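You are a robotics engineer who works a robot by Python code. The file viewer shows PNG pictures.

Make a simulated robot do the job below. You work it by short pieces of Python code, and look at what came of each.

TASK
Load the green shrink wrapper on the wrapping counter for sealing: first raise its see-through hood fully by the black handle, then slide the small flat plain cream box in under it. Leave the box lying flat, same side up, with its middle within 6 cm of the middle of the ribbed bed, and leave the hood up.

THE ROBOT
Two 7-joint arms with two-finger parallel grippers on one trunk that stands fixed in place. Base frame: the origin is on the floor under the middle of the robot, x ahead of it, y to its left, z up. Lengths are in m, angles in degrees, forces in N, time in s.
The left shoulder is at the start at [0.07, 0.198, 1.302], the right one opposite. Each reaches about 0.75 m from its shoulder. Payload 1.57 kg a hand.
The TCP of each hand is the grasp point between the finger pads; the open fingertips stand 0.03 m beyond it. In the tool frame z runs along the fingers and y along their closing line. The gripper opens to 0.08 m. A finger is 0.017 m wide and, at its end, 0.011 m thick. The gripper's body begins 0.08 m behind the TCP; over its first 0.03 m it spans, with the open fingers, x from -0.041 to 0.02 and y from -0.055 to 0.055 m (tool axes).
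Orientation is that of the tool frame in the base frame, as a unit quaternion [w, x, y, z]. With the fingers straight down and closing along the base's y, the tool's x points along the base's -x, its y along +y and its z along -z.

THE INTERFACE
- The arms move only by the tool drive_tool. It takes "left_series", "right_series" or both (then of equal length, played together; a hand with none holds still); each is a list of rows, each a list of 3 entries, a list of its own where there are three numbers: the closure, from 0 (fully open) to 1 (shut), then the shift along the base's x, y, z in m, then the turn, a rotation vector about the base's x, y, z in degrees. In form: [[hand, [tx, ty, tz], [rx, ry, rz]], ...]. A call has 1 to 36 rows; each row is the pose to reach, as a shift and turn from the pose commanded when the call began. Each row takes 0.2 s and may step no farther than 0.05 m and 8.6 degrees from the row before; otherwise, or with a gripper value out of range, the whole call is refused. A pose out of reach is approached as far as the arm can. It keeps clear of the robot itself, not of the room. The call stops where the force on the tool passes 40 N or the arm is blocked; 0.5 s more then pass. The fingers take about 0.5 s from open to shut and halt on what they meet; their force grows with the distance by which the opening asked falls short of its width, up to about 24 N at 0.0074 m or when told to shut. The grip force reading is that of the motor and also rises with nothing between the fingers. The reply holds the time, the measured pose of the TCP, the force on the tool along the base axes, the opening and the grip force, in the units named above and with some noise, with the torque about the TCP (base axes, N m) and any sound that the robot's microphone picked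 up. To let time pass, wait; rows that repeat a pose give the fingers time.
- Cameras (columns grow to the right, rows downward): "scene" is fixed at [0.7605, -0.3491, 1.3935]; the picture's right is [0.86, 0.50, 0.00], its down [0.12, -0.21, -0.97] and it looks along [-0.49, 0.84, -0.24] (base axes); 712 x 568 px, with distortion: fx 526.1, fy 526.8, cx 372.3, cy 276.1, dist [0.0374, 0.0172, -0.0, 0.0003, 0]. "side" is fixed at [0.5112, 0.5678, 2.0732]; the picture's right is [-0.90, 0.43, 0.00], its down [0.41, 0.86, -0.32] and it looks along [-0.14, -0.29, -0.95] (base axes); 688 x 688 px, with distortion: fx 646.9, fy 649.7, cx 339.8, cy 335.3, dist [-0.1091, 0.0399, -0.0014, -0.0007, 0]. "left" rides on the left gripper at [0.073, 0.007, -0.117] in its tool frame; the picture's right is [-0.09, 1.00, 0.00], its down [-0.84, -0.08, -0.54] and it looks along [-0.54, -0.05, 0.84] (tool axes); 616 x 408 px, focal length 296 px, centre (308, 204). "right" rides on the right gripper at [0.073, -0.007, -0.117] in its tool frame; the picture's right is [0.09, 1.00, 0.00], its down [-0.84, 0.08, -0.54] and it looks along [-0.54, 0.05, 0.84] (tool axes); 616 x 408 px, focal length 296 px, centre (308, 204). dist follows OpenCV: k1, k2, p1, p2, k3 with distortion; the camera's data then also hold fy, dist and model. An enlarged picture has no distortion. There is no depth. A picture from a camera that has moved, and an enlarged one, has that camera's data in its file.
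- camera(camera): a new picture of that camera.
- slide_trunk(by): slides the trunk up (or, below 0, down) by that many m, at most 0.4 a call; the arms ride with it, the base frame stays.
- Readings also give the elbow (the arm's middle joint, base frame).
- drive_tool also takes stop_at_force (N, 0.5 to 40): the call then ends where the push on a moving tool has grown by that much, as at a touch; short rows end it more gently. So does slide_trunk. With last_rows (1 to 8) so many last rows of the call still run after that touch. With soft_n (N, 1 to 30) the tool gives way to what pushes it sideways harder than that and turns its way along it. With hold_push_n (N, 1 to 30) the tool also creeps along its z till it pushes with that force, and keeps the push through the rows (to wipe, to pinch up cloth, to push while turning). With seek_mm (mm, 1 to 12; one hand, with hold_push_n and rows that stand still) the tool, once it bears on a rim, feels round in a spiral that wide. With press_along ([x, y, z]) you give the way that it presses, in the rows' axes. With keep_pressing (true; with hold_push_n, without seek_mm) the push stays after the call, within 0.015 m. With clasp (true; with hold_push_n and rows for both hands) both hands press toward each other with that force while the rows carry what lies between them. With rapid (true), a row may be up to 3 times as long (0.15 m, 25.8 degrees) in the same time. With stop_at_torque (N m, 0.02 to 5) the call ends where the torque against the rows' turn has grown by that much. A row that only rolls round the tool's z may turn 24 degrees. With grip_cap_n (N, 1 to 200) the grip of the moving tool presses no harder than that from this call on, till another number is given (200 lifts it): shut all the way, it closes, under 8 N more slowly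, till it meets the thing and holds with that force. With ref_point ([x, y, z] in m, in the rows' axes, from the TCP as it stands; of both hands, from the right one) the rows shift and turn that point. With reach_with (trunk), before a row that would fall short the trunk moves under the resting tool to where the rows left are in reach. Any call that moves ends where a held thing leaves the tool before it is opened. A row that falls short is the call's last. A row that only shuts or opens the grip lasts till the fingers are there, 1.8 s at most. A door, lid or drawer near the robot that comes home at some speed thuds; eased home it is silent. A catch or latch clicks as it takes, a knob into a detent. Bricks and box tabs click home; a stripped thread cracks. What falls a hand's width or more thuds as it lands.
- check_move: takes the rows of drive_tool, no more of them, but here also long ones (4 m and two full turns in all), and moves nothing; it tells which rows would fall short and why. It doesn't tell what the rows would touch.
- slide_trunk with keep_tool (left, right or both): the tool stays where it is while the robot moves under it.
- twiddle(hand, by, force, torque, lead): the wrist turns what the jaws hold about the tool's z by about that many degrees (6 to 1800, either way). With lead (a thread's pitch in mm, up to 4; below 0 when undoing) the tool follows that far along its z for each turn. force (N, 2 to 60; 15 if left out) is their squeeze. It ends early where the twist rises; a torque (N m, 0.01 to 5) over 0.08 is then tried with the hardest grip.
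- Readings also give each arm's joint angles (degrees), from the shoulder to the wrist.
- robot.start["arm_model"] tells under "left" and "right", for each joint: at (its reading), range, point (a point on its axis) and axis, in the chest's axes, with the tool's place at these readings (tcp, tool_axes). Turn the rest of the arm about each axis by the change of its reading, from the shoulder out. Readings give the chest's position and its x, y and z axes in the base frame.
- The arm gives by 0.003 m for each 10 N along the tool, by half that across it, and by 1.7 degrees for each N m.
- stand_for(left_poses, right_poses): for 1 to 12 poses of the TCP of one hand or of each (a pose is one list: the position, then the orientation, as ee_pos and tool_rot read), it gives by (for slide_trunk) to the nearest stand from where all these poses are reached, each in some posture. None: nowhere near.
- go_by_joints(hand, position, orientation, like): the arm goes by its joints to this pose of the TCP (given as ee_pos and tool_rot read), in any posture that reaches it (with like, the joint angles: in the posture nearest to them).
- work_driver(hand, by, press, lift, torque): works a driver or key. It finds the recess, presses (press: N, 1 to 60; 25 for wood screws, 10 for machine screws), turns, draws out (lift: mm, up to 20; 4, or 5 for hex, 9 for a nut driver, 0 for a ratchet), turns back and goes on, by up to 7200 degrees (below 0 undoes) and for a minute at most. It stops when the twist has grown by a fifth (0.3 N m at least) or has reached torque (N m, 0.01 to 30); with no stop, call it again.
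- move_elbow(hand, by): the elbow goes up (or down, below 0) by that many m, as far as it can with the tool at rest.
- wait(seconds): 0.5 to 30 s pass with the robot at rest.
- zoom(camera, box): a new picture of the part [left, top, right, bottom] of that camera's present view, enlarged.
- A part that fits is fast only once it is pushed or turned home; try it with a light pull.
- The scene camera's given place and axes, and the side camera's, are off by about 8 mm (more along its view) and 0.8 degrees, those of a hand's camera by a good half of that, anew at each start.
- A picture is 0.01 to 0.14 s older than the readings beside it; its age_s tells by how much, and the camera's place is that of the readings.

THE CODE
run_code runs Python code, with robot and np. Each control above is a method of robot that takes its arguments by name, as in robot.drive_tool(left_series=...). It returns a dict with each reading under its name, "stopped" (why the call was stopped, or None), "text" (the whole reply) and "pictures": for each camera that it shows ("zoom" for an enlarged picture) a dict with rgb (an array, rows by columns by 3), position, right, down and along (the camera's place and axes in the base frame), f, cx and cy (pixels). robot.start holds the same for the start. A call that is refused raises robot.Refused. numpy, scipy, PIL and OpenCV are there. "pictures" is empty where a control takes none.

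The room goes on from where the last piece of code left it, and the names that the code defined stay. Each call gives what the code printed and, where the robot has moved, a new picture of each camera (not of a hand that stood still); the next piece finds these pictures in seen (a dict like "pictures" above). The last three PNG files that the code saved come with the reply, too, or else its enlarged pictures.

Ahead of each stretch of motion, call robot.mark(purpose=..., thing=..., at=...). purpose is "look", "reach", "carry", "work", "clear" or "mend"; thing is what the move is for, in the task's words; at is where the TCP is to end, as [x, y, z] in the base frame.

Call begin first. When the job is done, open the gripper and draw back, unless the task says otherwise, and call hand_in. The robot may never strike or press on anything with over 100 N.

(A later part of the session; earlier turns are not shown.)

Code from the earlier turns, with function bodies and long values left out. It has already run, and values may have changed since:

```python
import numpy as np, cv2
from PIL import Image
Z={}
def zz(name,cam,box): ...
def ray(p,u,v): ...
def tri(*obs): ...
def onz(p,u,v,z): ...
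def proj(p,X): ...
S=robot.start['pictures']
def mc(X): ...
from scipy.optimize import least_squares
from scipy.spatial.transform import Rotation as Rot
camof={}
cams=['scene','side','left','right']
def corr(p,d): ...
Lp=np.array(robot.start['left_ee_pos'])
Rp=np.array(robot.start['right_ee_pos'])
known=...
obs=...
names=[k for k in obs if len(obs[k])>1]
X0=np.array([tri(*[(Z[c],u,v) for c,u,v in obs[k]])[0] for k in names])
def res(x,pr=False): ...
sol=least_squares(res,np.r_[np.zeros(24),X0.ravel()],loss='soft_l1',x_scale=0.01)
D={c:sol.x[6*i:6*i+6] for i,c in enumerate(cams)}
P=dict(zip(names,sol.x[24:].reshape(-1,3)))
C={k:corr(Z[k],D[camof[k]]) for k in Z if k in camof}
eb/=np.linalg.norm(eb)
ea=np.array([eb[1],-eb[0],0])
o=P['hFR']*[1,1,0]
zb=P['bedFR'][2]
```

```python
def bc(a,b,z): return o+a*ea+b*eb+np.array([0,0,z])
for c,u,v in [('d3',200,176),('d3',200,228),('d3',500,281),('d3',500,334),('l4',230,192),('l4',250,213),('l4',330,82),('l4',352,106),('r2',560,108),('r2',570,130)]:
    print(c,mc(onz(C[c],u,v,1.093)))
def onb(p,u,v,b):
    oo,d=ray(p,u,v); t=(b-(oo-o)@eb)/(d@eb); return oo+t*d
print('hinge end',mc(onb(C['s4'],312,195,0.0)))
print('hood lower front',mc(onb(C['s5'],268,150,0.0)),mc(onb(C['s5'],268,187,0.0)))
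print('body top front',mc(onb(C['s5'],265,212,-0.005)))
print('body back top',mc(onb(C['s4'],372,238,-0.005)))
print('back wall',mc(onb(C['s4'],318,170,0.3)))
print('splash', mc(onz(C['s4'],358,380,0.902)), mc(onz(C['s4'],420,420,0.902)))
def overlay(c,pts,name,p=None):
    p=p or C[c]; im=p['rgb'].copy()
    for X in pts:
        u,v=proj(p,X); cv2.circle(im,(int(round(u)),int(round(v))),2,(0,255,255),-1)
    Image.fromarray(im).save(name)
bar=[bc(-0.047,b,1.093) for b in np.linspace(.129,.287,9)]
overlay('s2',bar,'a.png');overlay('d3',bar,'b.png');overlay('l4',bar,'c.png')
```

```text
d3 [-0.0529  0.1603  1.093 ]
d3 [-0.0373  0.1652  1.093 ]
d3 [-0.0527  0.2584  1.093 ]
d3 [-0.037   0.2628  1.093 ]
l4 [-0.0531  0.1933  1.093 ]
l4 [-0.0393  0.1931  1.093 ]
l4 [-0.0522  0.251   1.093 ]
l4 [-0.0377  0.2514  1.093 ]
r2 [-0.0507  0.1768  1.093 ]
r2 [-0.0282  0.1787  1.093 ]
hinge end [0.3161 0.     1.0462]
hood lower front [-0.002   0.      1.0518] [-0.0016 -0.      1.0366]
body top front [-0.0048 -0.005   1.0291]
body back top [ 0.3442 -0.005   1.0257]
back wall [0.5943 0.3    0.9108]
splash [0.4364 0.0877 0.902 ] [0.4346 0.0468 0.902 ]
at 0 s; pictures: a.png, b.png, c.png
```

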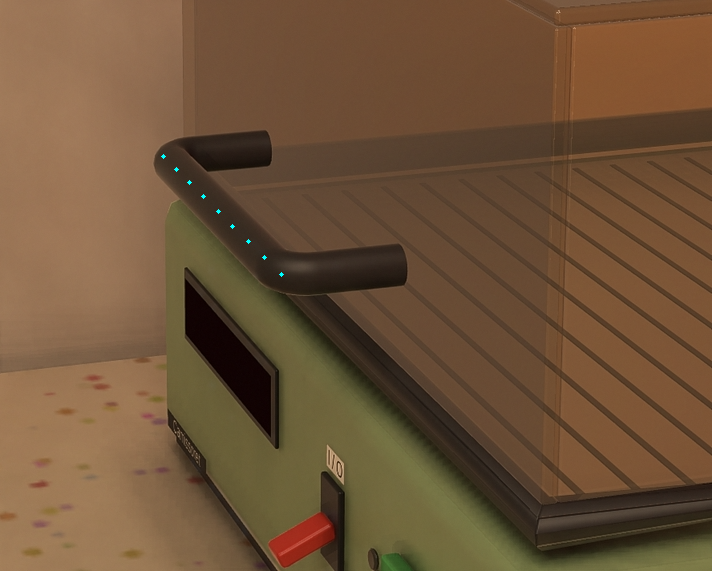

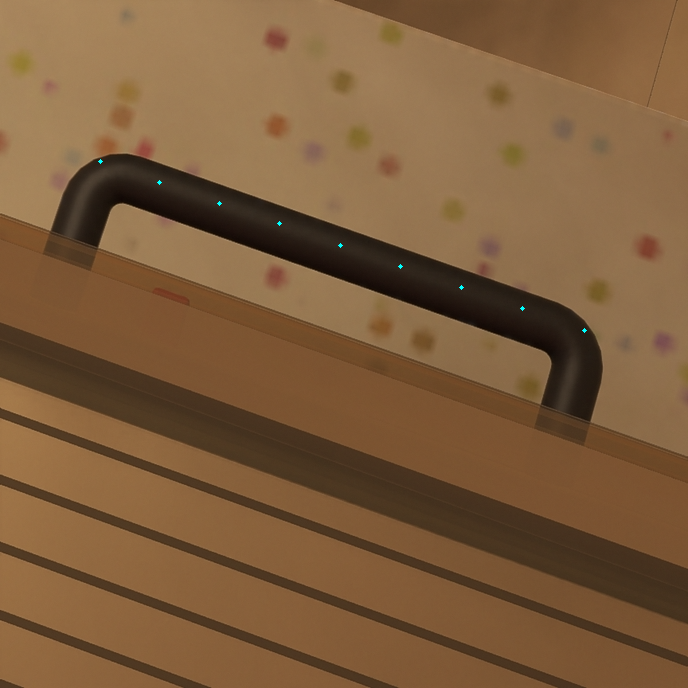

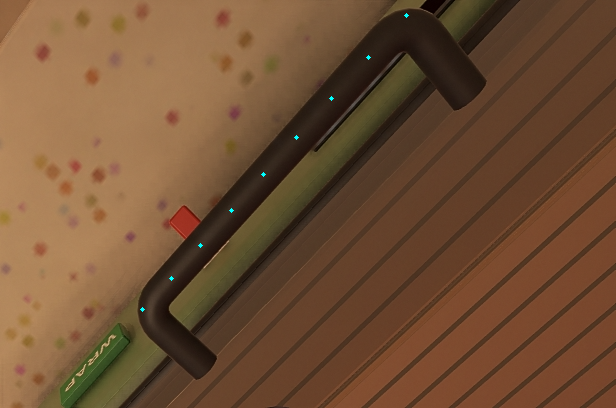

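```python
print('wall corner',mc(onb(C['scene'],546,40,0.61)),mc(onb(C['scene'],537,200,0.61)))
AM=robot.start['arm_model']['left']
def fk(q,chest=np.array([0.0015,0.0006,1.3014])):
    T=np.eye(4);pts=[]
    for i in range(7):
        p=np.array(AM['point'][i]);pts.append(T[:3,:3]@p+T[:3,3]+chest)
        R=Rot.from_rotvec(np.array(AM['axis'][i])*np.radians(q[i]-AM['at'][i])).as_matrix()
        M=np.eye(4);M[:3,:3]=R;M[:3,3]=p-R@p;T=T@M
    return T[:3,:3]@np.array(AM['tcp'])+T[:3,3]+chest, T[:3,:3]@np.array(AM['tool_axes']).T, pts
lo,hi=np.array(AM['range']).T
def ik(X,R,q0,chest=np.array([0.0015,0.0006,1.3014])):
    def f(q):
        x,r,_=fk(q,chest); return np.r_[(x-X)*1000,Rot.from_matrix(r@R.T).as_rotvec()*200,(q-q0)*0.02]
    s=least_squares(f,np.clip(q0,lo+.01,hi-.01),bounds=(lo,hi)); return s.x,np.linalg.norm(s.fun[:6])
def q2R(q): return Rot.from_quat([q[1],q[2],q[3],q[0]]).as_matrix()
def R2q(R): x=Rot.from_matrix(R).as_quat(); return [x[3],x[0],x[1],x[2]]
UP=np.array([0,0,1.])
def Rh(phi):
    p=np.radians(phi); z=ea*np.cos(p)-UP*np.sin(p); return np.c_[eb,np.cross(z,eb),z]
HA,HZ=0.316,1.046; BA,BZ,BB=-0.0455,1.093,0.208
def barpos(th):
    t=np.radians(th); da,dz=BA-HA,BZ-HZ
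    return bc(HA+da*np.cos(t)+dz*np.sin(t),BB,HZ-da*np.sin(t)+dz*np.cos(t))
def rows_from(X0,R0,poses):
    return [[float(g),[float(v) for v in X-X0],[float(v) for v in np.degrees(Rot.from_matrix(R@R0.T).as_rotvec())]] for g,X,R in poses]
def slerp(Ra,Rb,s): return Rot.from_rotvec(Rot.from_matrix(Rb@Ra.T).as_rotvec()*s).as_matrix()@Ra
def bez(ps,s):
    ps=[np.array(p,float) for p in ps]
    while len(ps)>1: ps=[a*(1-s)+b*s for a,b in zip(ps[:-1],ps[1:])]
    return ps[0]
def ease(s): s=np.clip(s,0,1); return 0.5*s+0.5*(s*s*(3-2*s))
def steps(X0,R0,poses):
    m=[0,0]
    for g,X,R in poses:
        m=[max(m[0],np.linalg.norm(X-X0)),max(m[1],np.degrees(Rot.from_matrix(R@R0.T).magnitude()))];X0,R0=X,R
    return m
def sim(poses,q,every=2):
    for i,(g,X,R) in enumerate(poses):
        q,e=ik(X,R,q); pts=fk(q)[2]
        if i%every==0 or i==len(poses)-1: print(i,np.round(q),round(e,1),'tcp',mc(X),'elb',mc(pts[3]),'wr',mc(pts[5]))
    return q
X0=np.array(robot.start['left_ee_pos']);R0=q2R(robot.start['left_tool_rot'])
PH0=10; IN=0.005
pre=barpos(0)-Rh(PH0)[:,2]*0.065
N=18
reach=[(0.4*ease(i/N),bez([X0,bc(-0.125,0.16,1.28),bc(-0.16,0.208,1.13),pre],ease(i/N)),slerp(R0,Rh(PH0),ease(i/N))) for i in range(1,N+1)]
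print(steps(X0,R0,reach))
q=sim(reach,np.array(AM['at']))
def hp(th,g=1):
    R=Rh(PH0+th*0.3); return (g,barpos(th)-R[:,2]*IN,R)
arc=[hp(t) for t in range(0,91,5)]
q=sim(arc,q)
r=robot.check_move(left_series=rows_from(X0,R0,reach+arc[:17])); print(r['text'])
```

```text
wall corner [0.4907 0.61   1.6264] [0.4993 0.61   1.2212]
[np.float64(0.026865576540289385), np.float64(6.221946540707294)]
0 [  15.  133.   16.   95.  136. -113.   13.] 0.0 tcp [-0.123   0.1311  1.4026] elb [-0.3224  0.3104  1.4788] wr [-0.1319  0.1275  1.6124]
2 [  27.  129.    7.  111.  128. -107.   14.] 0.0 tcp [-0.1247  0.1401  1.3664] elb [-0.3303  0.3393  1.4569] wr [-0.1584  0.1277  1.5733]
4 [ 42. 129.  -8. 129. 119. -98.  14.] 0.0 tcp [-0.1281  0.1522  1.3202] elb [-0.352   0.3674  1.4349] wr [-0.1933  0.1309  1.5187]
6 [ 43. 147. -20. 144. 114. -75.   9.] 12.0 tcp [-0.1325  0.1661  1.2691] elb [-0.4165  0.3572  1.4691] wr [-0.2179  0.1364  1.461 ]
8 [ 36. 147. -27. 144. 105. -67.   7.] 62.8 tcp [-0.1359  0.18    1.2188] elb [-0.3996  0.3441  1.4803] wr [-0.1919  0.1389  1.4239]
10 [ 168.  147. -147.  144.   10. -115.  -38.] 83.9 tcp [-0.1363  0.1921  1.1746] elb [-0.3401  0.2879  1.1004] wr [-0.1978  0.1684  1.3271]
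12 [  88.  147. -147.  144.  -52.  -54.   35.] 59.4 tcp [-0.1324  0.201   1.1408] elb [-0.4701  0.4179  1.284 ] wr [-0.3111  0.2079  1.1679]
14 [  84.  143. -147.  144.  -55.  -59.   36.] 20.5 tcp [-0.1242  0.206   1.1187] elb [-0.4531  0.4205  1.2976] wr [-0.3188  0.2045  1.1632]
16 [  83.  139. -147.  142.  -58.  -63.   38.] 0.0 tcp [-0.1141  0.2079  1.1072] elb [-0.4341  0.4213  1.3018] wr [-0.3192  0.2042  1.1524]
17 [  82.  136. -147.  139.  -61.  -65.   41.] 0.0 tcp [-0.1095  0.208   1.1043] elb [-0.4212  0.4211  1.3025] wr [-0.3163  0.2079  1.1407]
0 [  88.  128. -143.  129.  -52.  -61.   40.] 0.0 tcp [-0.0504  0.208   1.0939] elb [-0.384   0.4159  1.2839] wr [-0.2572  0.2079  1.1303]
2 [  83.  135. -126.  139.  -35.  -54.   27.] 0.0 tcp [-0.0367  0.208   1.1562] elb [-0.4098  0.4203  1.3039] wr [-0.2413  0.2079  1.2034]
4 [  80.  136. -106.  143.  -10.  -51.   13.] 0.0 tcp [-0.0124  0.208   1.2152] elb [-0.4084  0.4193  1.3228] wr [-0.2143  0.2079  1.2731]
6 [ 76. 131. -86. 139.  16. -52.  -1.] 0.0 tcp [0.0217 0.208  1.2691] elb [-0.3859  0.4143  1.3378] wr [-0.1769  0.2079  1.3375]
8 [ 74. 122. -70. 128.  37. -55. -15.] 0.0 tcp [0.0647 0.208  1.3162] elb [-0.3461  0.4024  1.342 ] wr [-0.1301  0.2079  1.3949]
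10 [ 72. 108. -58. 111.  48. -62. -31.] 0.0 tcp [0.1151 0.208  1.3552] elb [-0.2922  0.376   1.3325] wr [-0.0752  0.208   1.444 ]
12 [ 79.  87. -50.  86.  47. -71. -50.] 0.0 tcp [0.1715 0.208  1.3849] elb [-0.2298  0.3176  1.3131] wr [-0.0139  0.208   1.4835]
14 [101.  62. -56.  46.  40. -69. -71.] 0.0 tcp [0.2322 0.208  1.4043] elb [-0.191   0.2229  1.3451] wr [0.0522 0.208  1.5125]
16 [ 125.   50. -128.   23.   90.  -46.  -72.] 39.8 tcp [0.2954 0.208  1.413 ] elb [-0.1985  0.1856  1.3914] wr [0.079  0.2041 1.4972]
18 [ 121.   51. -131.   23.   90.  -36.  -67.] 93.9 tcp [0.359  0.208  1.4105] elb [-0.1934  0.1837  1.3772] wr [0.0901 0.2001 1.4662]
left hand would fall short: row 7, 8, 9, 10, 11, 12, 13, 14, 15, 16, 17, 18, 19, 20, 21, 22, 23, 24, 25, 26, 34, 35 (row 7: joint 2, 4 at its end (1 is at the shoulder); short by 0.013 m and 3.0 degrees; no clear posture reaches the last pose from here; with reach_with the robot looks for a place from which the rows are in reach)
at 0 s; pictures: scene, side
```

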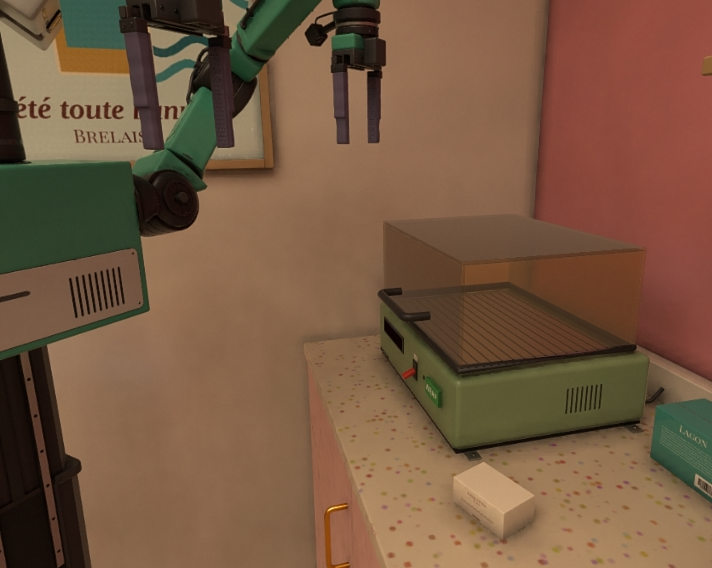

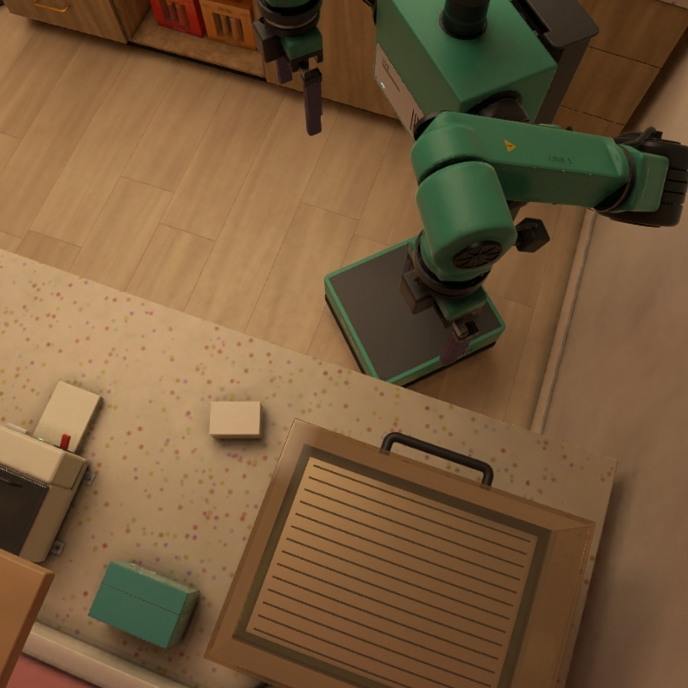

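```python
def Rh(phi):
    p=np.radians(phi); z=ea*np.cos(p)-UP*np.sin(p); return np.c_[eb,np.cross(z,eb),z]
def mkplan(PH0,k,BBv,back=0.048):
    global BB
    BB=BBv
    z=Rh(PH0)[:,2]; pre=barpos(0)-z*(back+IN)
    N=14
    reach=[(0.52*ease(i/N),bez([X0,bc(-0.095,0.16,1.30),pre-z*0.03+UP*0.03,pre],ease(i/N)),slerp(R0,Rh(PH0),ease(i/N))) for i in range(1,N+1)]
    arc=[]
    for t in range(0,86,5):
        R=Rh(PH0+k*t); arc.append((1,barpos(t)-R[:,2]*IN,R))
    return reach,arc
IN=0.007
for PH0,k,b in [(50,-0.5,0.215),(55,-0.55,0.21),(45,-0.4,0.225)]:
    reach,arc=mkplan(PH0,k,b)
    print(PH0,steps(X0,R0,reach))
    q=sim(reach,np.array(AM['at']),3); q=sim(arc,q,4)
    r=robot.check_move(left_series=rows_from(X0,R0,reach+arc)); print(r['text'])
```

```text
50 [np.float64(0.029342426586935207), np.float64(5.279015464107729)]
0 [  15.  132.   16.   94.  136. -113.   12.] 0.0 tcp [-0.1193  0.1323  1.4009] elb [-0.3191  0.3094  1.4776] wr [-0.1252  0.1298  1.6108]
3 [  33.  125.   -2.  115.  122. -104.    7.] 0.0 tcp [-0.1075  0.1542  1.3332] elb [-0.3245  0.353   1.436 ] wr [-0.142   0.1434  1.5401]
6 [ 51. 133. -32. 137. 107. -83.  -4.] 0.0 tcp [-0.0986  0.1835  1.2519] elb [-0.3734  0.384   1.4197] wr [-0.1702  0.1688  1.4488]
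9 [ 40. 147. -48. 144.  94. -51. -13.] 20.1 tcp [-0.0914  0.2064  1.1832] elb [-0.4051  0.3592  1.4652] wr [-0.1713  0.1987  1.375 ]
12 [ 157.  147. -134.  144.   30. -109.  -51.] 22.1 tcp [-0.0832  0.2147  1.1423] elb [-0.3656  0.3193  1.1114] wr [-0.1848  0.2093  1.3169]
13 [ 152.  147. -133.  144.   30. -103.  -52.] 24.3 tcp [-0.0809  0.215   1.1351] elb [-0.3778  0.332   1.1179] wr [-0.1845  0.212   1.3057]
0 [ 136.  147. -134.  142.   26.  -83.  -45.] 0.0 tcp [-0.05    0.215   1.0984] elb [-0.4113  0.3648  1.1447] wr [-0.1849  0.215   1.2593]
4 [ 147.  134. -123.  141.   34.  -93.  -46.] 0.0 tcp [-0.013   0.215   1.2183] elb [-0.3457  0.359   1.1612] wr [-0.1738  0.215   1.3533]
8 [ 154.  115. -122.  123.   37.  -86.  -47.] 0.0 tcp [0.0632 0.215  1.3179] elb [-0.2823  0.3535  1.2196] wr [-0.1186  0.215   1.4229]
12 [ 154.   95. -128.   93.   39.  -63.  -45.] 0.0 tcp [0.1694 0.215  1.385 ] elb [-0.2442  0.3359  1.2956] wr [-0.028   0.215   1.4568]
16 [ 127.   62. -133.   40.   61.  -24.  -42.] 0.0 tcp [0.2926 0.215  1.4114] elb [-0.1992  0.2357  1.3671] wr [0.0858 0.215  1.4479]
17 [ 117.   52. -147.   22.   85.  -12.  -47.] 17.5 tcp [0.3244 0.215  1.4111] elb [-0.1885  0.1893  1.3574] wr [0.0994 0.2127 1.4291]
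left hand would fall short: row 9, 10, 11, 12, 13, 14, 15, 16, 17, 18, 19, 32 (row 9: joint 2, 4 at its end (1 is at the shoulder); short by 0.019 m and 4.0 degrees; no clear posture reaches the last pose from here; with reach_with the robot looks for a place from which the rows are in reach)
55 [np.float64(0.028755852359420943), np.float64(5.005764629621211)]
0 [  14.  132.   16.   93.  136. -113.   12.] 0.0 tcp [-0.1192  0.1322  1.4009] elb [-0.3188  0.3092  1.4776] wr [-0.1245  0.1301  1.6108]
3 [  31.  124.   -1.  113.  123. -105.    6.] 0.0 tcp [-0.1067  0.1534  1.3338] elb [-0.3215  0.3511  1.4361] wr [-0.1369  0.144   1.5415]
6 [ 49. 131. -30. 133. 109. -85.  -5.] 0.0 tcp [-0.0959  0.181   1.254 ] elb [-0.3634  0.3812  1.4193] wr [-0.1589  0.1682  1.4539]
9 [ 39. 147. -46. 144.  96. -52. -14.] 7.3 tcp [-0.0873  0.2022  1.1863] elb [-0.4037  0.357   1.4675] wr [-0.1717  0.1937  1.3777]
12 [ 161.  147. -135.  144.   31. -114.  -52.] 8.4 tcp [-0.0792  0.2097  1.1454] elb [-0.3559  0.3093  1.1075] wr [-0.1841  0.2065  1.3242]
13 [ 157.  147. -134.  144.   32. -109.  -53.] 10.7 tcp [-0.077   0.21    1.1381] elb [-0.3664  0.3201  1.1118] wr [-0.1834  0.2087  1.3146]
0 [ 147.  147. -136.  140.   29.  -94.  -50.] 0.0 tcp [-0.0495  0.21    1.0987] elb [-0.3889  0.3416  1.1238] wr [-0.1699  0.21    1.2708]
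4 [ 157.  133. -128.  138.   35. -101.  -49.] 0.0 tcp [-0.0127  0.21    1.2187] elb [-0.3237  0.3409  1.1536] wr [-0.1637  0.21    1.3646]
8 [ 165.  114. -129.  120.   38.  -92.  -49.] 0.0 tcp [0.0634 0.21   1.3182] elb [-0.2687  0.3408  1.2183] wr [-0.1127  0.21    1.4326]
12 [ 163.   93. -137.   92.   41.  -65.  -45.] 0.0 tcp [0.1695 0.21   1.3852] elb [-0.2406  0.3318  1.3018] wr [-0.0252  0.21    1.4639]
16 [ 129.   60. -140.   39.   67.  -23.  -42.] 0.0 tcp [0.2926 0.21   1.4115] elb [-0.1998  0.23    1.3743] wr [0.0865 0.21   1.4516]
17 [ 117.   51. -147.   22.   86.  -13.  -47.] 18.1 tcp [0.3244 0.21   1.4112] elb [-0.1887  0.1872  1.3589] wr [0.0992 0.2079 1.4312]
left hand would fall short: row 10, 11, 12, 13, 14, 32 (row 10: joint 2, 4 at its end (1 is at the shoulder); short by 0.017 m and 4.0 degrees; no clear posture reaches the last pose from here; with reach_with the robot looks for a place from which the rows are in reach)
45 [np.float64(0.030222558783421626), np.float64(5.572462791292696)]
0 [  15.  132.   16.   94.  136. -113.   12.] 0.0 tcp [-0.1193  0.1323  1.4009] elb [-0.3195  0.3097  1.4776] wr [-0.126   0.1296  1.6107]
3 [  34.  125.   -3.  116.  122. -103.    7.] 0.0 tcp [-0.1083  0.1556  1.3325] elb [-0.328   0.3552  1.4358] wr [-0.147   0.1435  1.5385]
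6 [ 53. 135. -35. 140. 104. -81.  -3.] 0.0 tcp [-0.1011  0.1885  1.2496] elb [-0.3852  0.3871  1.4195] wr [-0.1812  0.1719  1.4431]
9 [ 151.  134. -123.  144.   48. -115.  -33.] 25.3 tcp [-0.0952  0.215   1.1797] elb [-0.3385  0.3521  1.1568] wr [-0.1803  0.2079  1.3615]
12 [ 150.  147. -131.  144.   30. -101.  -50.] 35.1 tcp [-0.087   0.2246  1.1389] elb [-0.3821  0.337   1.1212] wr [-0.1859  0.2183  1.3067]
13 [ 143.  147. -130.  144.   30.  -93.  -49.] 36.8 tcp [-0.0844  0.225   1.1319] elb [-0.3977  0.3531  1.1335] wr [-0.1867  0.2221  1.2925]
0 [ 123.  147. -131.  144.   23.  -71.  -38.] 0.0 tcp [-0.0504  0.225   1.0979] elb [-0.4337  0.3885  1.1778] wr [-0.1989  0.2249  1.2465]
4 [ 149.  139. -124.  142.   30.  -90.  -50.] 0.0 tcp [-0.0132  0.225   1.218 ] elb [-0.3582  0.3524  1.1461] wr [-0.1809  0.225   1.3444]
8 [ 157.  118. -122.  123.   36.  -86.  -50.] 0.0 tcp [0.0632 0.225  1.3178] elb [-0.2851  0.3508  1.2091] wr [-0.1205  0.225   1.4196]
12 [ 157.   95. -129.   92.   41.  -64.  -48.] 0.0 tcp [0.1694 0.225  1.3851] elb [-0.2444  0.336   1.2939] wr [-0.0266  0.225   1.4604]
16 [ 125.   58. -130.   32.   76.  -27.  -58.] 0.1 tcp [0.2927 0.225  1.4117] elb [-0.1966  0.2182  1.3728] wr [0.088  0.2249 1.459 ]
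17 [ 119.   53. -143.   23.   90.  -17.  -56.] 22.7 tcp [0.3244 0.225  1.4116] elb [-0.1905  0.1934  1.3641] wr [0.0966 0.2211 1.4377]
left hand would fall short: row 8, 9, 10, 11, 12, 13, 14, 15, 16, 17, 18, 19, 32 (row 8: joint 2, 4 at its end (1 is at the shoulder); short by 0.01 m and 2.0 degrees; no clear posture reaches the last pose from here; with reach_with the robot looks for a place from which the rows are in reach)
at 0 s; pictures: scene, side
```

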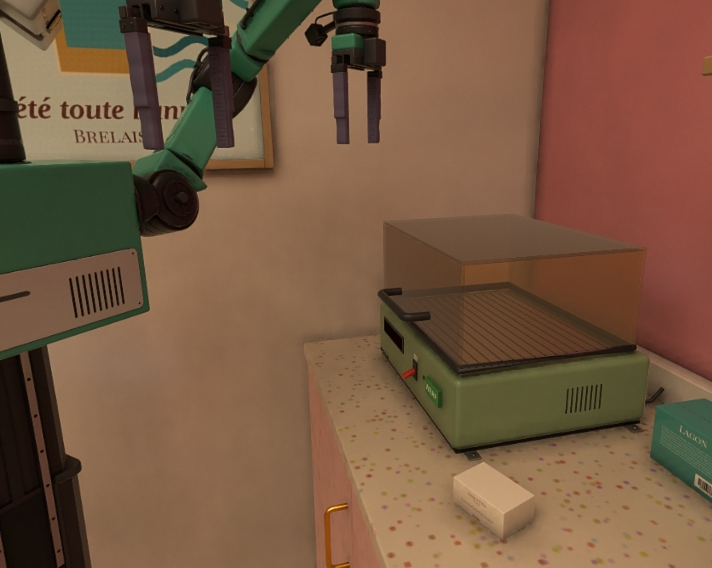

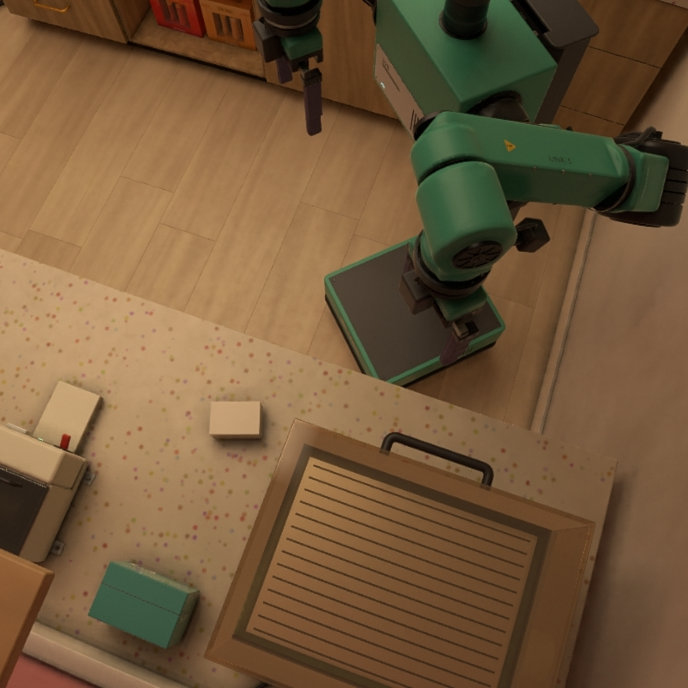

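```python
def Rhg(phi,gam=0):
    R=Rh(phi); return R@Rot.from_euler('y',gam,degrees=True).as_matrix()
def mkplan(PH0,PHp,gam,k,BBv,back=0.042):
    global BB
    BB=BBv
    Rp=Rhg(PHp,gam); z=Rp[:,2]; pre=barpos(0)-z*(back+IN)
    N=13
    reach=[(0.52*min(1,i/7),bez([X0,bc(-0.085,0.15,1.31),pre+UP*0.06-ea*0.005,pre],ease(i/N)),slerp(R0,Rp,ease(i/N))) for i in range(1,N+1)]
    ins=[]
    for s in (1/3,2/3,1):
        R=Rhg(PHp+(PH0-PHp)*s,gam); ins.append((0.52,barpos(0)-R[:,2]*(IN+back*(1-s)),R))
    arc=[]
    for t in range(5,86,5):
        R=Rhg(PH0+k*t,gam*(1-t/80)); arc.append((1,barpos(t)-R[:,2]*IN,R))
    return reach,ins,arc
for PH0,PHp,gam,k,b in [(56,63,0,-0.55,0.208),(54,60,15,-0.53,0.208),(50,56,25,-0.48,0.208),(50,54,-20,-0.48,0.208)]:
    reach,ins,arc=mkplan(PH0,PHp,gam,k,b)
    print(PH0,gam,steps(X0,R0,reach))
    q=sim(reach,np.array(AM['at']),3); q=sim(ins,q,3); q=sim(arc,q,5)
    r=robot.check_move(left_series=rows_from(X0,R0,reach+ins+arc)); print(r['text'])
```

```text
56 0 [np.float64(0.031187347362447684), np.float64(4.989311444496422)]
0 [  14.  132.   16.   93.  136. -113.   11.] 0.0 tcp [-0.1175  0.1313  1.4009] elb [-0.3175  0.3076  1.478 ] wr [-0.1219  0.1295  1.6108]
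3 [  28.  123.    0.  111.  123. -105.    4.] 0.0 tcp [-0.0976  0.1515  1.3307] elb [-0.3137  0.3466  1.4354] wr [-0.1234  0.1438  1.539 ]
6 [ 46. 128. -31. 128. 109. -85. -10.] 0.0 tcp [-0.0806  0.1811  1.2451] elb [-0.3482  0.3757  1.419 ] wr [-0.1343  0.1713  1.4479]
9 [ 49. 135. -52. 140.  92. -63. -18.] 0.0 tcp [-0.0713  0.2028  1.1746] elb [-0.3759  0.3844  1.4202] wr [-0.1506  0.1969  1.369 ]
12 [ 48. 137. -65. 144.  75. -51. -19.] 0.0 tcp [-0.0677  0.208   1.1367] elb [-0.3811  0.3853  1.4209] wr [-0.1631  0.2079  1.3238]
0 [ 48. 136. -70. 144.  66. -48. -14.] 0.0 tcp [-0.0626  0.208   1.1235] elb [-0.3761  0.3865  1.4165] wr [-0.1655  0.2079  1.3066]
2 [ 49. 131. -80. 142.  47. -45.  -4.] 0.0 tcp [-0.0494  0.208   1.0988] elb [-0.3624  0.3904  1.4002] wr [-0.1668  0.2079  1.2729]
0 [ 50. 135. -76. 143.  51. -46.  -6.] 0.0 tcp [-0.0442  0.208   1.1299] elb [-0.3758  0.391   1.4073] wr [-0.1699  0.2079  1.2982]
5 [ 51. 135. -53. 133.  65. -51. -17.] 0.0 tcp [0.021  0.208  1.2719] elb [-0.3775  0.3875  1.4151] wr [-0.141   0.2079  1.4055]
10 [ 35. 116. -31. 102.  59. -50. -27.] 0.0 tcp [0.1408 0.208  1.3721] elb [-0.2955  0.3581  1.3965] wr [-0.0483  0.2079  1.4634]
15 [-45. 127.  15.  39.  85. -18. -41.] 0.1 tcp [0.2927 0.208  1.4116] elb [-0.2039  0.2172  1.3944] wr [0.0872 0.2079 1.4553]
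16 [-61. 130.  28.  23.  90. -14. -48.] 19.1 tcp [0.3244 0.208  1.4113] elb [-0.1895  0.1863  1.3625] wr [0.0988 0.2056 1.4338]
left hand would fall short: row 33 (row 33: the arm is stretched; short by 0.021 m and 2.0 degrees; no clear posture reaches the last pose from here; with reach_with the robot looks for a place from which the rows are in reach)
54 15 [np.float64(0.03097786046975262), np.float64(5.0074412286504835)]
0 [  13.  133.   16.   93.  136. -113.   11.] 0.0 tcp [-0.1175  0.1312  1.4009] elb [-0.3174  0.3056  1.4795] wr [-0.1214  0.1269  1.6108]
3 [  23.  125.    3.  110.  123. -106.    6.] 0.0 tcp [-0.0979  0.1493  1.3302] elb [-0.311   0.3361  1.446 ] wr [-0.1218  0.1266  1.5376]
6 [ 35. 126. -22. 129. 106. -90.  -2.] 0.0 tcp [-0.0815  0.1739  1.2436] elb [-0.3274  0.3589  1.4299] wr [-0.1341  0.1332  1.4427]
9 [ 35. 130. -41. 141.  85. -73.  -3.] 0.0 tcp [-0.0726  0.1912  1.1721] elb [-0.3382  0.361   1.4353] wr [-0.1543  0.1399  1.3587]
12 [ 90. 115. -96. 144.  53. -94. -12.] 0.4 tcp [-0.0692  0.1953  1.134 ] elb [-0.3217  0.3954  1.2991] wr [-0.17    0.1408  1.3097]
0 [ 88. 116. -99. 144.  47. -90. -10.] 0.0 tcp [-0.0634  0.1989  1.1217] elb [-0.3254  0.3971  1.3005] wr [-0.1709  0.1445  1.2937]
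2 [  85.  116. -105.  141.   37.  -83.   -6.] 0.0 tcp [-0.0495  0.2062  1.0985] elb [-0.3271  0.398   1.3028] wr [-0.1687  0.1518  1.2626]
0 [  87.  118. -101.  143.   39.  -84.   -9.] 0.0 tcp [-0.0443  0.2063  1.1296] elb [-0.3347  0.4013  1.3018] wr [-0.1715  0.1552  1.2887]
5 [ 97. 113. -83. 133.  46. -87. -24.] 0.0 tcp [0.021  0.2069 1.2717] elb [-0.3135  0.3911  1.2969] wr [-0.142   0.1726  1.3996]
10 [ 99.  95. -77. 101.  41. -72. -38.] 0.0 tcp [0.1408 0.2074 1.372 ] elb [-0.2518  0.3441  1.3094] wr [-0.0491  0.1902  1.46  ]
15 [105.  59. -81.  33.  45. -34. -61.] 0.0 tcp [0.2927 0.208  1.4116] elb [-0.1884  0.2094  1.3451] wr [0.0869 0.208  1.4538]
16 [ 118.   51. -147.   23.   89.  -14.  -51.] 19.0 tcp [0.3244 0.2081 1.4113] elb [-0.1893  0.1878  1.3614] wr [0.0988 0.2088 1.4329]
left hand would fall short: row 33 (row 33: the arm is stretched; short by 0.021 m and 2.0 degrees; no clear posture reaches the last pose from here; with reach_with the robot looks for a place from which the rows are in reach)
50 25 [np.float64(0.031215074725785472), np.float64(5.27552262447011)]
0 [  13.  133.   16.   93.  136. -113.   11.] 0.0 tcp [-0.1175  0.1312  1.4008] elb [-0.3175  0.3044  1.4804] wr [-0.1214  0.1251  1.6107]
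3 [  20.  127.    5.  110.  122. -106.    7.] 0.0 tcp [-0.0981  0.1479  1.3295] elb [-0.3105  0.3292  1.4532] wr [-0.1222  0.115   1.5355]
6 [ 28. 126. -16. 129. 104. -93.   4.] 0.0 tcp [-0.0821  0.1693  1.2412] elb [-0.3154  0.3454  1.4385] wr [-0.1362  0.108   1.4346]
9 [ 23. 128. -32. 141.  81. -80.   8.] 0.0 tcp [-0.0737  0.1839  1.1683] elb [-0.3102  0.3395  1.4413] wr [-0.1588  0.1032  1.3426]
12 [ 28. 116. -47. 144.  57. -88.   9.] 0.1 tcp [-0.0703  0.1873  1.1298] elb [-0.2866  0.3534  1.3922] wr [-0.1766  0.0984  1.2876]
0 [ 26. 116. -50. 143.  52. -85.  12.] 0.0 tcp [-0.0641  0.1932  1.1187] elb [-0.2856  0.3524  1.3926] wr [-0.176   0.1044  1.2726]
2 [ 23. 116. -56. 141.  42. -81.  17.] 0.0 tcp [-0.0496  0.205   1.0979] elb [-0.2805  0.3501  1.3887] wr [-0.1719  0.1162  1.2436]
0 [ 27. 121. -55. 143.  44. -79.  15.] 0.0 tcp [-0.0444  0.2052  1.1291] elb [-0.2976  0.3546  1.4059] wr [-0.1743  0.1216  1.2713]
5 [ 39. 129. -45. 134.  53. -69.  -1.] 0.0 tcp [0.021  0.2061 1.2714] elb [-0.3404  0.368   1.4262] wr [-0.1435  0.1495  1.3891]
10 [ 27. 117. -26. 103.  51. -56. -17.] 0.0 tcp [0.1408 0.207  1.3719] elb [-0.2879  0.3477  1.4048] wr [-0.0498  0.1784  1.4552]
15 [-44. 127.  13.  40.  83. -17. -38.] 0.1 tcp [0.2927 0.208  1.4116] elb [-0.2046  0.2193  1.3949] wr [0.0869 0.2079 1.4538]
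16 [-62. 129.  35.  23.  90. -14. -54.] 19.5 tcp [0.3244 0.2082 1.4113] elb [-0.1896  0.1887  1.3624] wr [0.0985 0.2107 1.4335]
left hand would fall short: row 33 (row 33: the arm is stretched; short by 0.025 m and 2.0 degrees; no clear posture reaches the last pose from here; with reach_with the robot looks for a place from which the rows are in reach)
50 -20 [np.float64(0.03268791361126271), np.float64(6.199891274474412)]
0 [  15.  132.   16.   94.  136. -112.   11.] 0.0 tcp [-0.1176  0.1314  1.4008] elb [-0.3184  0.3109  1.4759] wr [-0.1246  0.1323  1.6107]
3 [  39.  123.   -7.  115.  122. -100.    2.] 0.0 tcp [-0.0984  0.1544  1.3296] elb [-0.3274  0.3627  1.4241] wr [-0.138   0.1633  1.5356]
6 [ 60. 136. -44. 135. 109. -72. -18.] 0.0 tcp [-0.0834  0.1907  1.2414] elb [-0.3946  0.3974  1.4021] wr [-0.1597  0.2181  1.4351]
9 [ 67. 146. -72. 143.  92. -46. -36.] 0.0 tcp [-0.0757  0.218   1.1687] elb [-0.4401  0.4067  1.3864] wr [-0.1791  0.2702  1.3439]
12 [ 81. 147. -92. 143.  80. -40. -50.] 0.6 tcp [-0.0726  0.2248  1.1303] elb [-0.4559  0.4187  1.3306] wr [-0.1878  0.2962  1.2901]
0 [ 82. 145. -97. 143.  73. -38. -47.] 0.0 tcp [-0.0654  0.22    1.1192] elb [-0.449   0.4198  1.3251] wr [-0.1851  0.2918  1.2761]
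2 [  86.  141. -106.  140.   59.  -34.  -41.] 0.0 tcp [-0.0497  0.2104  1.098 ] elb [-0.4324  0.4213  1.3068] wr [-0.1766  0.2822  1.2492]
0 [  86.  142. -100.  142.   61.  -38.  -40.] 0.0 tcp [-0.0445  0.2103  1.1292] elb [-0.4363  0.4212  1.3097] wr [-0.1786  0.2777  1.2761]
5 [ 86. 130. -75. 133.  65. -52. -37.] 0.0 tcp [0.0209 0.2095 1.2714] elb [-0.3846  0.4161  1.3181] wr [-0.1458  0.2549  1.3908]
10 [ 83. 103. -62. 102.  53. -58. -43.] 0.0 tcp [0.1408 0.2088 1.3719] elb [-0.2767  0.3662  1.3189] wr [-0.0505  0.2316  1.4555]
15 [101.  57. -68.  30.  39. -35. -65.] 0.0 tcp [0.2927 0.208  1.4116] elb [-0.1867  0.2006  1.342 ] wr [0.0869 0.208  1.4538]
16 [ 117.   51. -147.   22.   85.  -15.  -46.] 18.9 tcp [0.3244 0.2078 1.4113] elb [-0.1886  0.1846  1.3594] wr [0.0989 0.2019 1.434 ]
left hand would fall short: row 13, 33 (row 13: joint 2, 4 at its end (1 is at the shoulder); short by 0.007 m and 2.0 degrees; no clear posture reaches the last pose from here; with reach_with the robot looks for a place from which the rows are in reach)
at 0 s; pictures: scene, side
```

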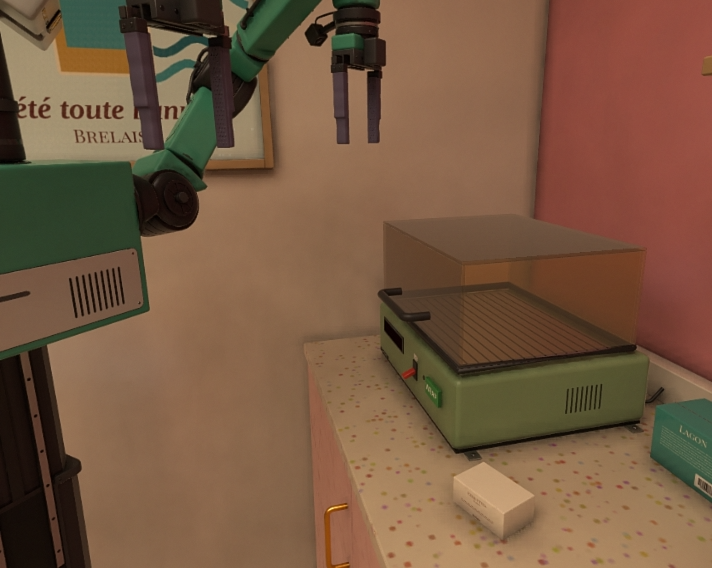

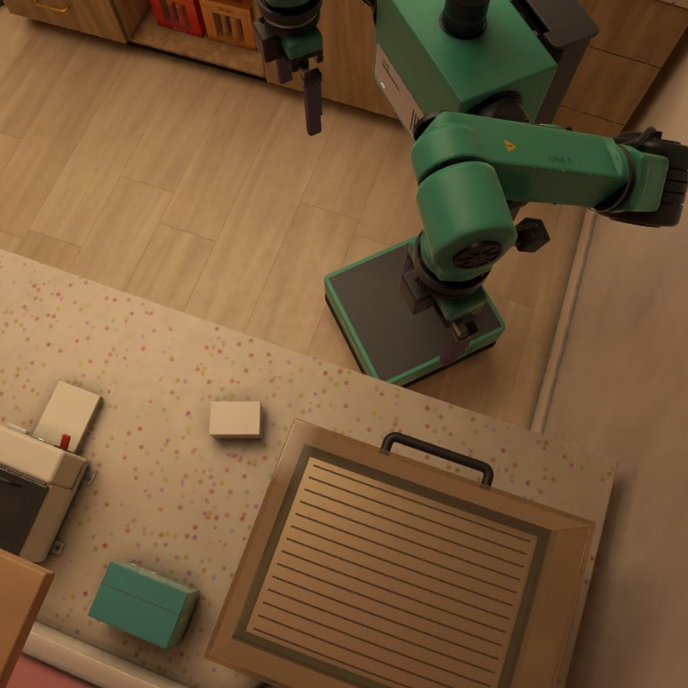

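```python
BB=0.208; PH0=57; PHp=64; back=0.042; GO=0.55
Rp=Rh(PHp); pre=barpos(0)-Rp[:,2]*(back+IN)
N=12
reach=[(GO*min(1,i/6),bez([X0,bc(-0.085,0.15,1.31),pre+UP*0.06-ea*0.005,pre],ease(i/N)),slerp(R0,Rp,ease(i/N))) for i in range(1,N+1)]
print(steps(X0,R0,reach))
cmd={'X':X0,'R':R0}
def go(poses,**kw):
    r=robot.drive_tool(left_series=rows_from(cmd['X'],cmd['R'],poses),**kw)
    X=np.array(r['left_ee_pos']);R=q2R(r['left_tool_rot'])
    if r['stopped'] is None: cmd['X'],cmd['R']=poses[-1][1],poses[-1][2]
    else: cmd['X'],cmd['R']=X,R
    print('\n'.join(l for l in r['text'].split('\n') if not l.startswith('right_')))
    F=np.array(r['left_contact_force'])
    print('mc',mc(X),'err',X-poses[-1][1],np.degrees(Rot.from_matrix(R@poses[-1][2].T).as_rotvec()),'F(a,b,z)',F@ea,F@eb,F[2])
    return r
print(robot.check_move(left_series=rows_from(X0,R0,reach))['text'])
robot.mark(purpose='reach',thing='black handle of the hood',at=[float(v) for v in barpos(0)-Rh(PH0)[:,2]*IN])
r=go(reach)
```

```text
[np.float64(0.033564343519918285), np.float64(5.331091132272545)]
every row is in reach
time_s: 3.5
left_ee_pos: [0.3008, 0.4818, 1.1386]
left_tool_rot: [0.086, 0.369, 0.902, 0.206]
left_contact_force: [-0.8, 0.7, 1.2]
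left_ft_torque: [-0.02, -0.04, -0.01]
left_gripper_width: 0.0358
left_grip_force: 0.0
left_joint angles: [48.8, 137.3, -63.3, 143.7, 78.5, -52.5, -20.3]
left_elbow: [-0.0457, 0.3868, 1.4218]
left joints allow a turn about the tool's z of: [150.0, -190.0]
trunk travel left (down, up): [-0.875, 0.065]
chest position: [0.0017, 0.0027, 1.3008]
chest axes: [[1.0, 0.0, -0.0013], [0.0, 1.0, -0.0015], [0.0013, 0.0015, 1.0]]
mc [-0.068   0.207   1.1386] err [ 0.     -0.0014  0.0016] [-0.266   0.0121  0.3805] F(a,b,z) -0.06922532743980434 1.060758150588932 1.2
at 4 s; pictures: scene, left, side
```

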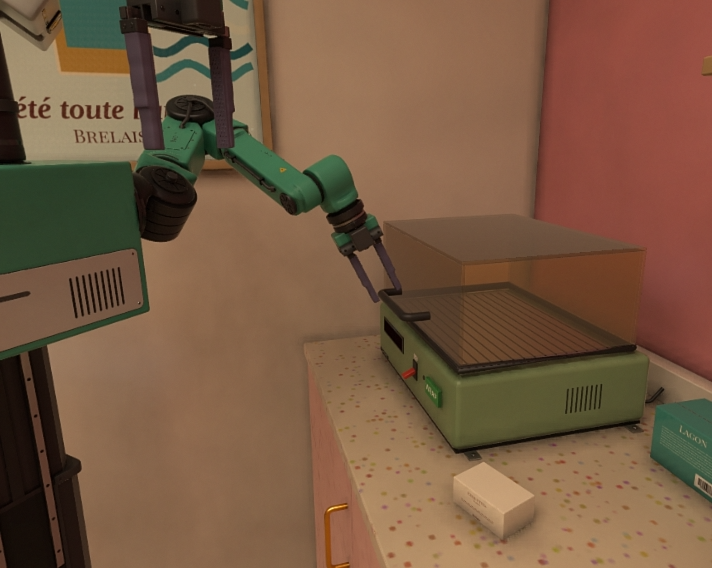

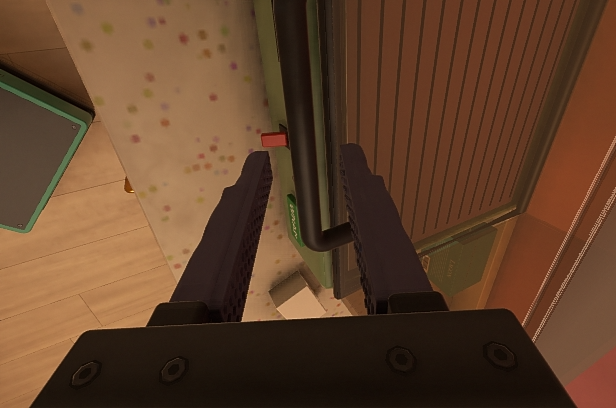

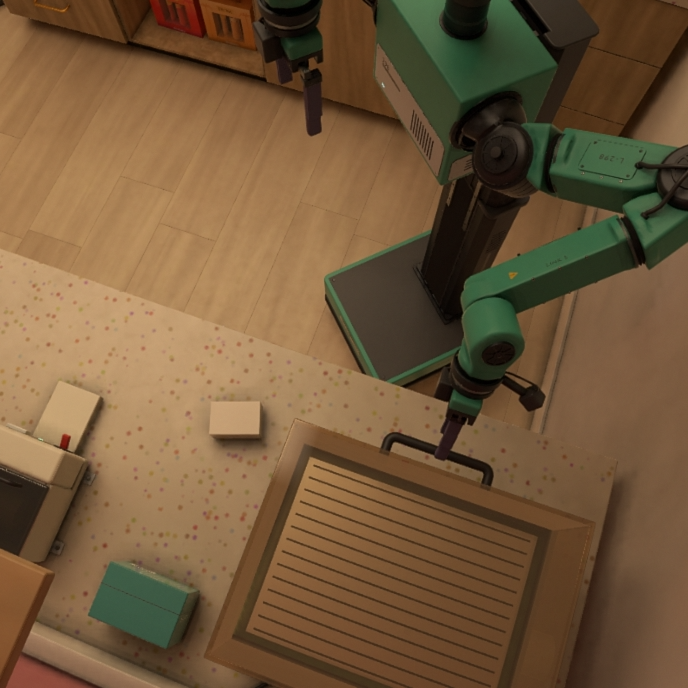

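```python
def cleft(p,R):
    Q=R@R0.T; d=np.r_[Q@D['left'][:3],Q@D['left'][3:]]; return corr(p,d)
Rn=q2R(r['left_tool_rot'])
pl=cleft(seen['left'],Rn)
pts=[bc(BA,b,BZ) for b in np.linspace(.135,.28,12)]+[bc(0,.129,1.093)]
Xn=np.array(r['left_ee_pos'])
pts+=[Xn+Rn@np.array([x,y,0.03]) for x in(-.0085,.0085) for y in (-.0179,.0179)]
overlay(None,pts,'a.png',pl)
zs=corr(robot.zoom(camera='scene',box=[335,230,445,340])['pictures']['zoom'],D['scene'])
overlay(None,pts,'b.png',zs)
```

```text
at 4 s; pictures: a.png, b.png
```

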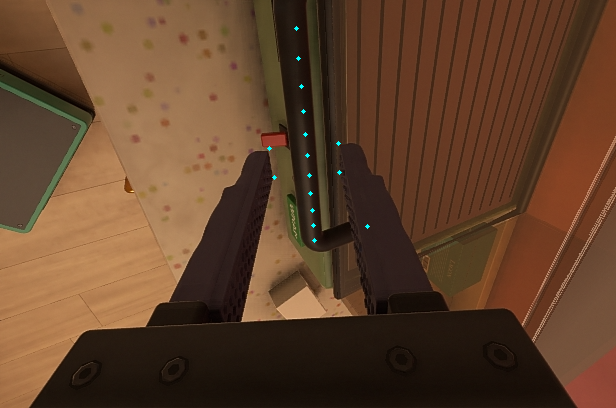

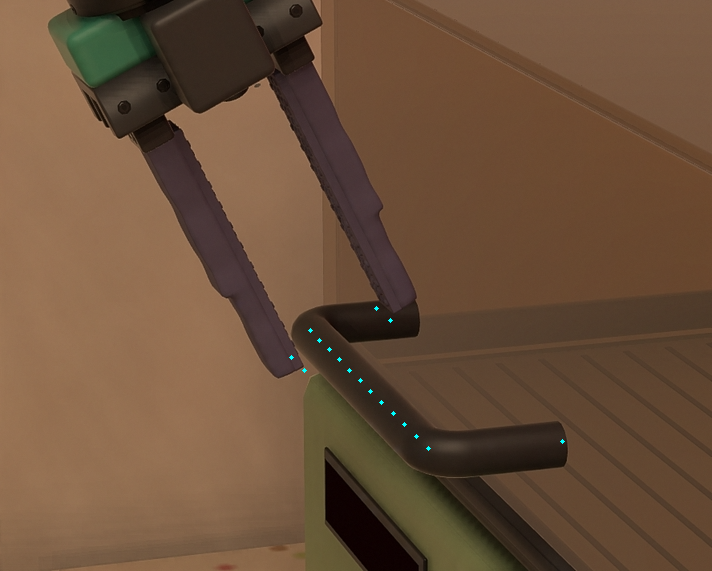

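```python
BZ=1.0925
ins=[]
for s in (0.3,0.6,0.85,1):
    R=Rh(PHp+(PH0-PHp)*s); ins.append((GO,barpos(0)-R[:,2]*(IN+back*(1-s)),R))
ins.append((1,ins[-1][1],ins[-1][2]))
r=go(ins)
```

```text
time_s: 5.4
left_ee_pos: [0.3117, 0.4945, 1.0993]
left_tool_rot: [0.108, 0.365, 0.887, 0.263]
left_contact_force: [0.0, -0.1, 0.0]
left_ft_torque: [0.04, -0.02, 0.0]
left_gripper_width: 0.0157
left_grip_force: 24.1
left_joint angles: [66.6, 129.1, -90.0, 142.8, 48.9, -55.0, -12.2]
left_elbow: [-0.0549, 0.4101, 1.3564]
left joints allow a turn about the tool's z of: [200.0, -200.0]
trunk travel left (down, up): [-0.875, 0.065]
chest position: [0.0021, 0.0023, 1.3047]
chest axes: [[1.0, 0.0, -0.0013], [0.0, 1.0, -0.0016], [0.0013, 0.0016, 1.0]]
mc [-0.0513  0.2082  1.0993] err [-0.0015 -0.0012  0.0009] [0.0312 0.0011 0.1922] F(a,b,z) -0.07080962754542325 -0.07061159003222088 0.0
at 5 s; pictures: scene, left, side
```

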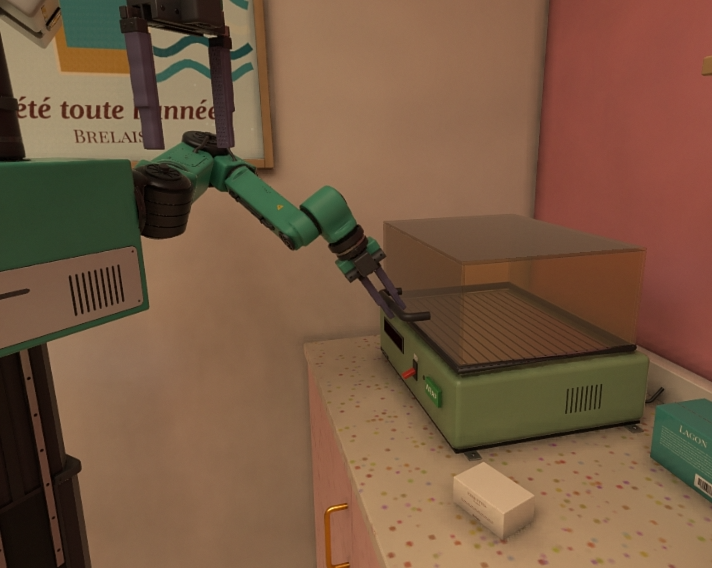

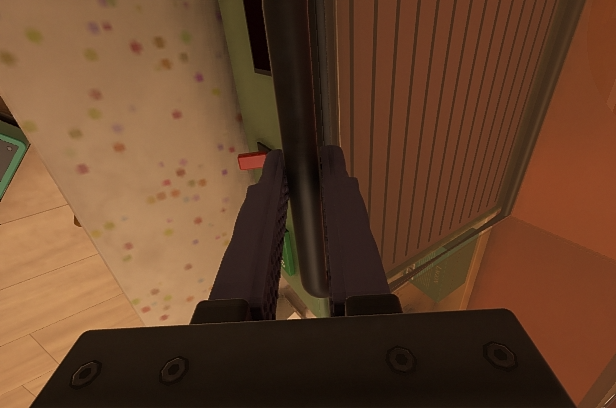

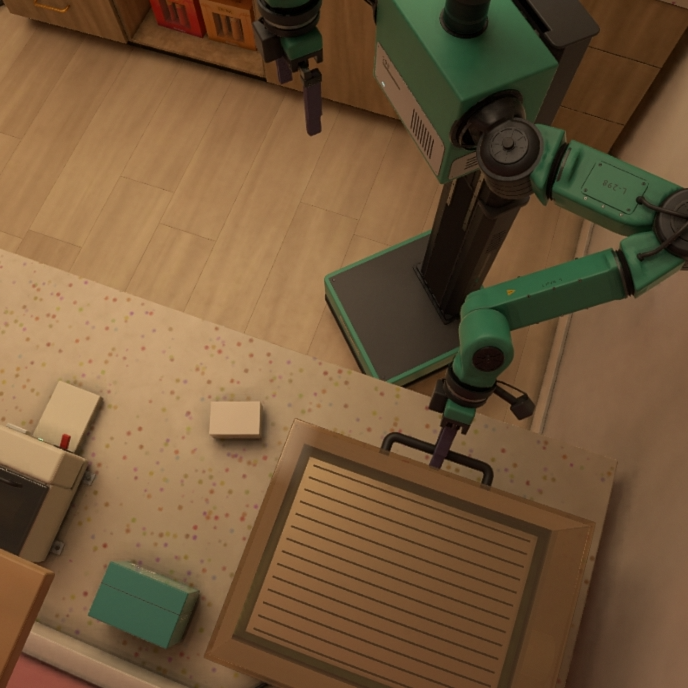

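```python
def hp(t,g=1):
    R=Rh(PH0-0.57*t); return (g,barpos(t)-R[:,2]*IN,R)
ths=[0.7,2,4,6.5,9.5,12.5,15.5,18.5,21.5,24.5,27.5,30.5,33.5,36.5,38.7,40]
arc=[hp(t) for t in ths]
print(robot.check_move(left_series=rows_from(cmd['X'],cmd['R'],arc))['text'])
robot.mark(purpose='work',thing='raise the see-through hood by the black handle',at=[float(v) for v in arc[-1][1]])
r=go(arc)
```

```text
every row is in reach
time_s: 9.2
left_ee_pos: [0.3894, 0.5718, 1.3195]
left_tool_rot: [0.176, 0.34, 0.82, 0.426]
left_contact_force: [-3.8, -6.4, -1.5]
left_ft_torque: [-0.21, 0.26, -0.02]
left_gripper_width: 0.0157
left_grip_force: 24.6
left_joint angles: [112.0, 109.4, -86.3, 122.2, 52.1, -81.8, -38.0]
left_elbow: [0.0159, 0.4426, 1.2803]
left joints allow a turn about the tool's z of: [140.0, -210.0]
trunk travel left (down, up): [-0.875, 0.065]
chest position: [0.0001, 0.0009, 1.3005]
chest axes: [[1.0, 0.0, -0.0002], [0.0, 1.0, -0.0001], [0.0002, 0.0001, 1.0]]
mc [0.0583 0.2078 1.3195] err [-0.0033 -0.0036  0.0016] [-0.6087  0.6922 -0.09  ] F(a,b,z) -7.2150565841314815 -1.8283759153360535 -1.5
at 9 s; pictures: scene, left, side
```

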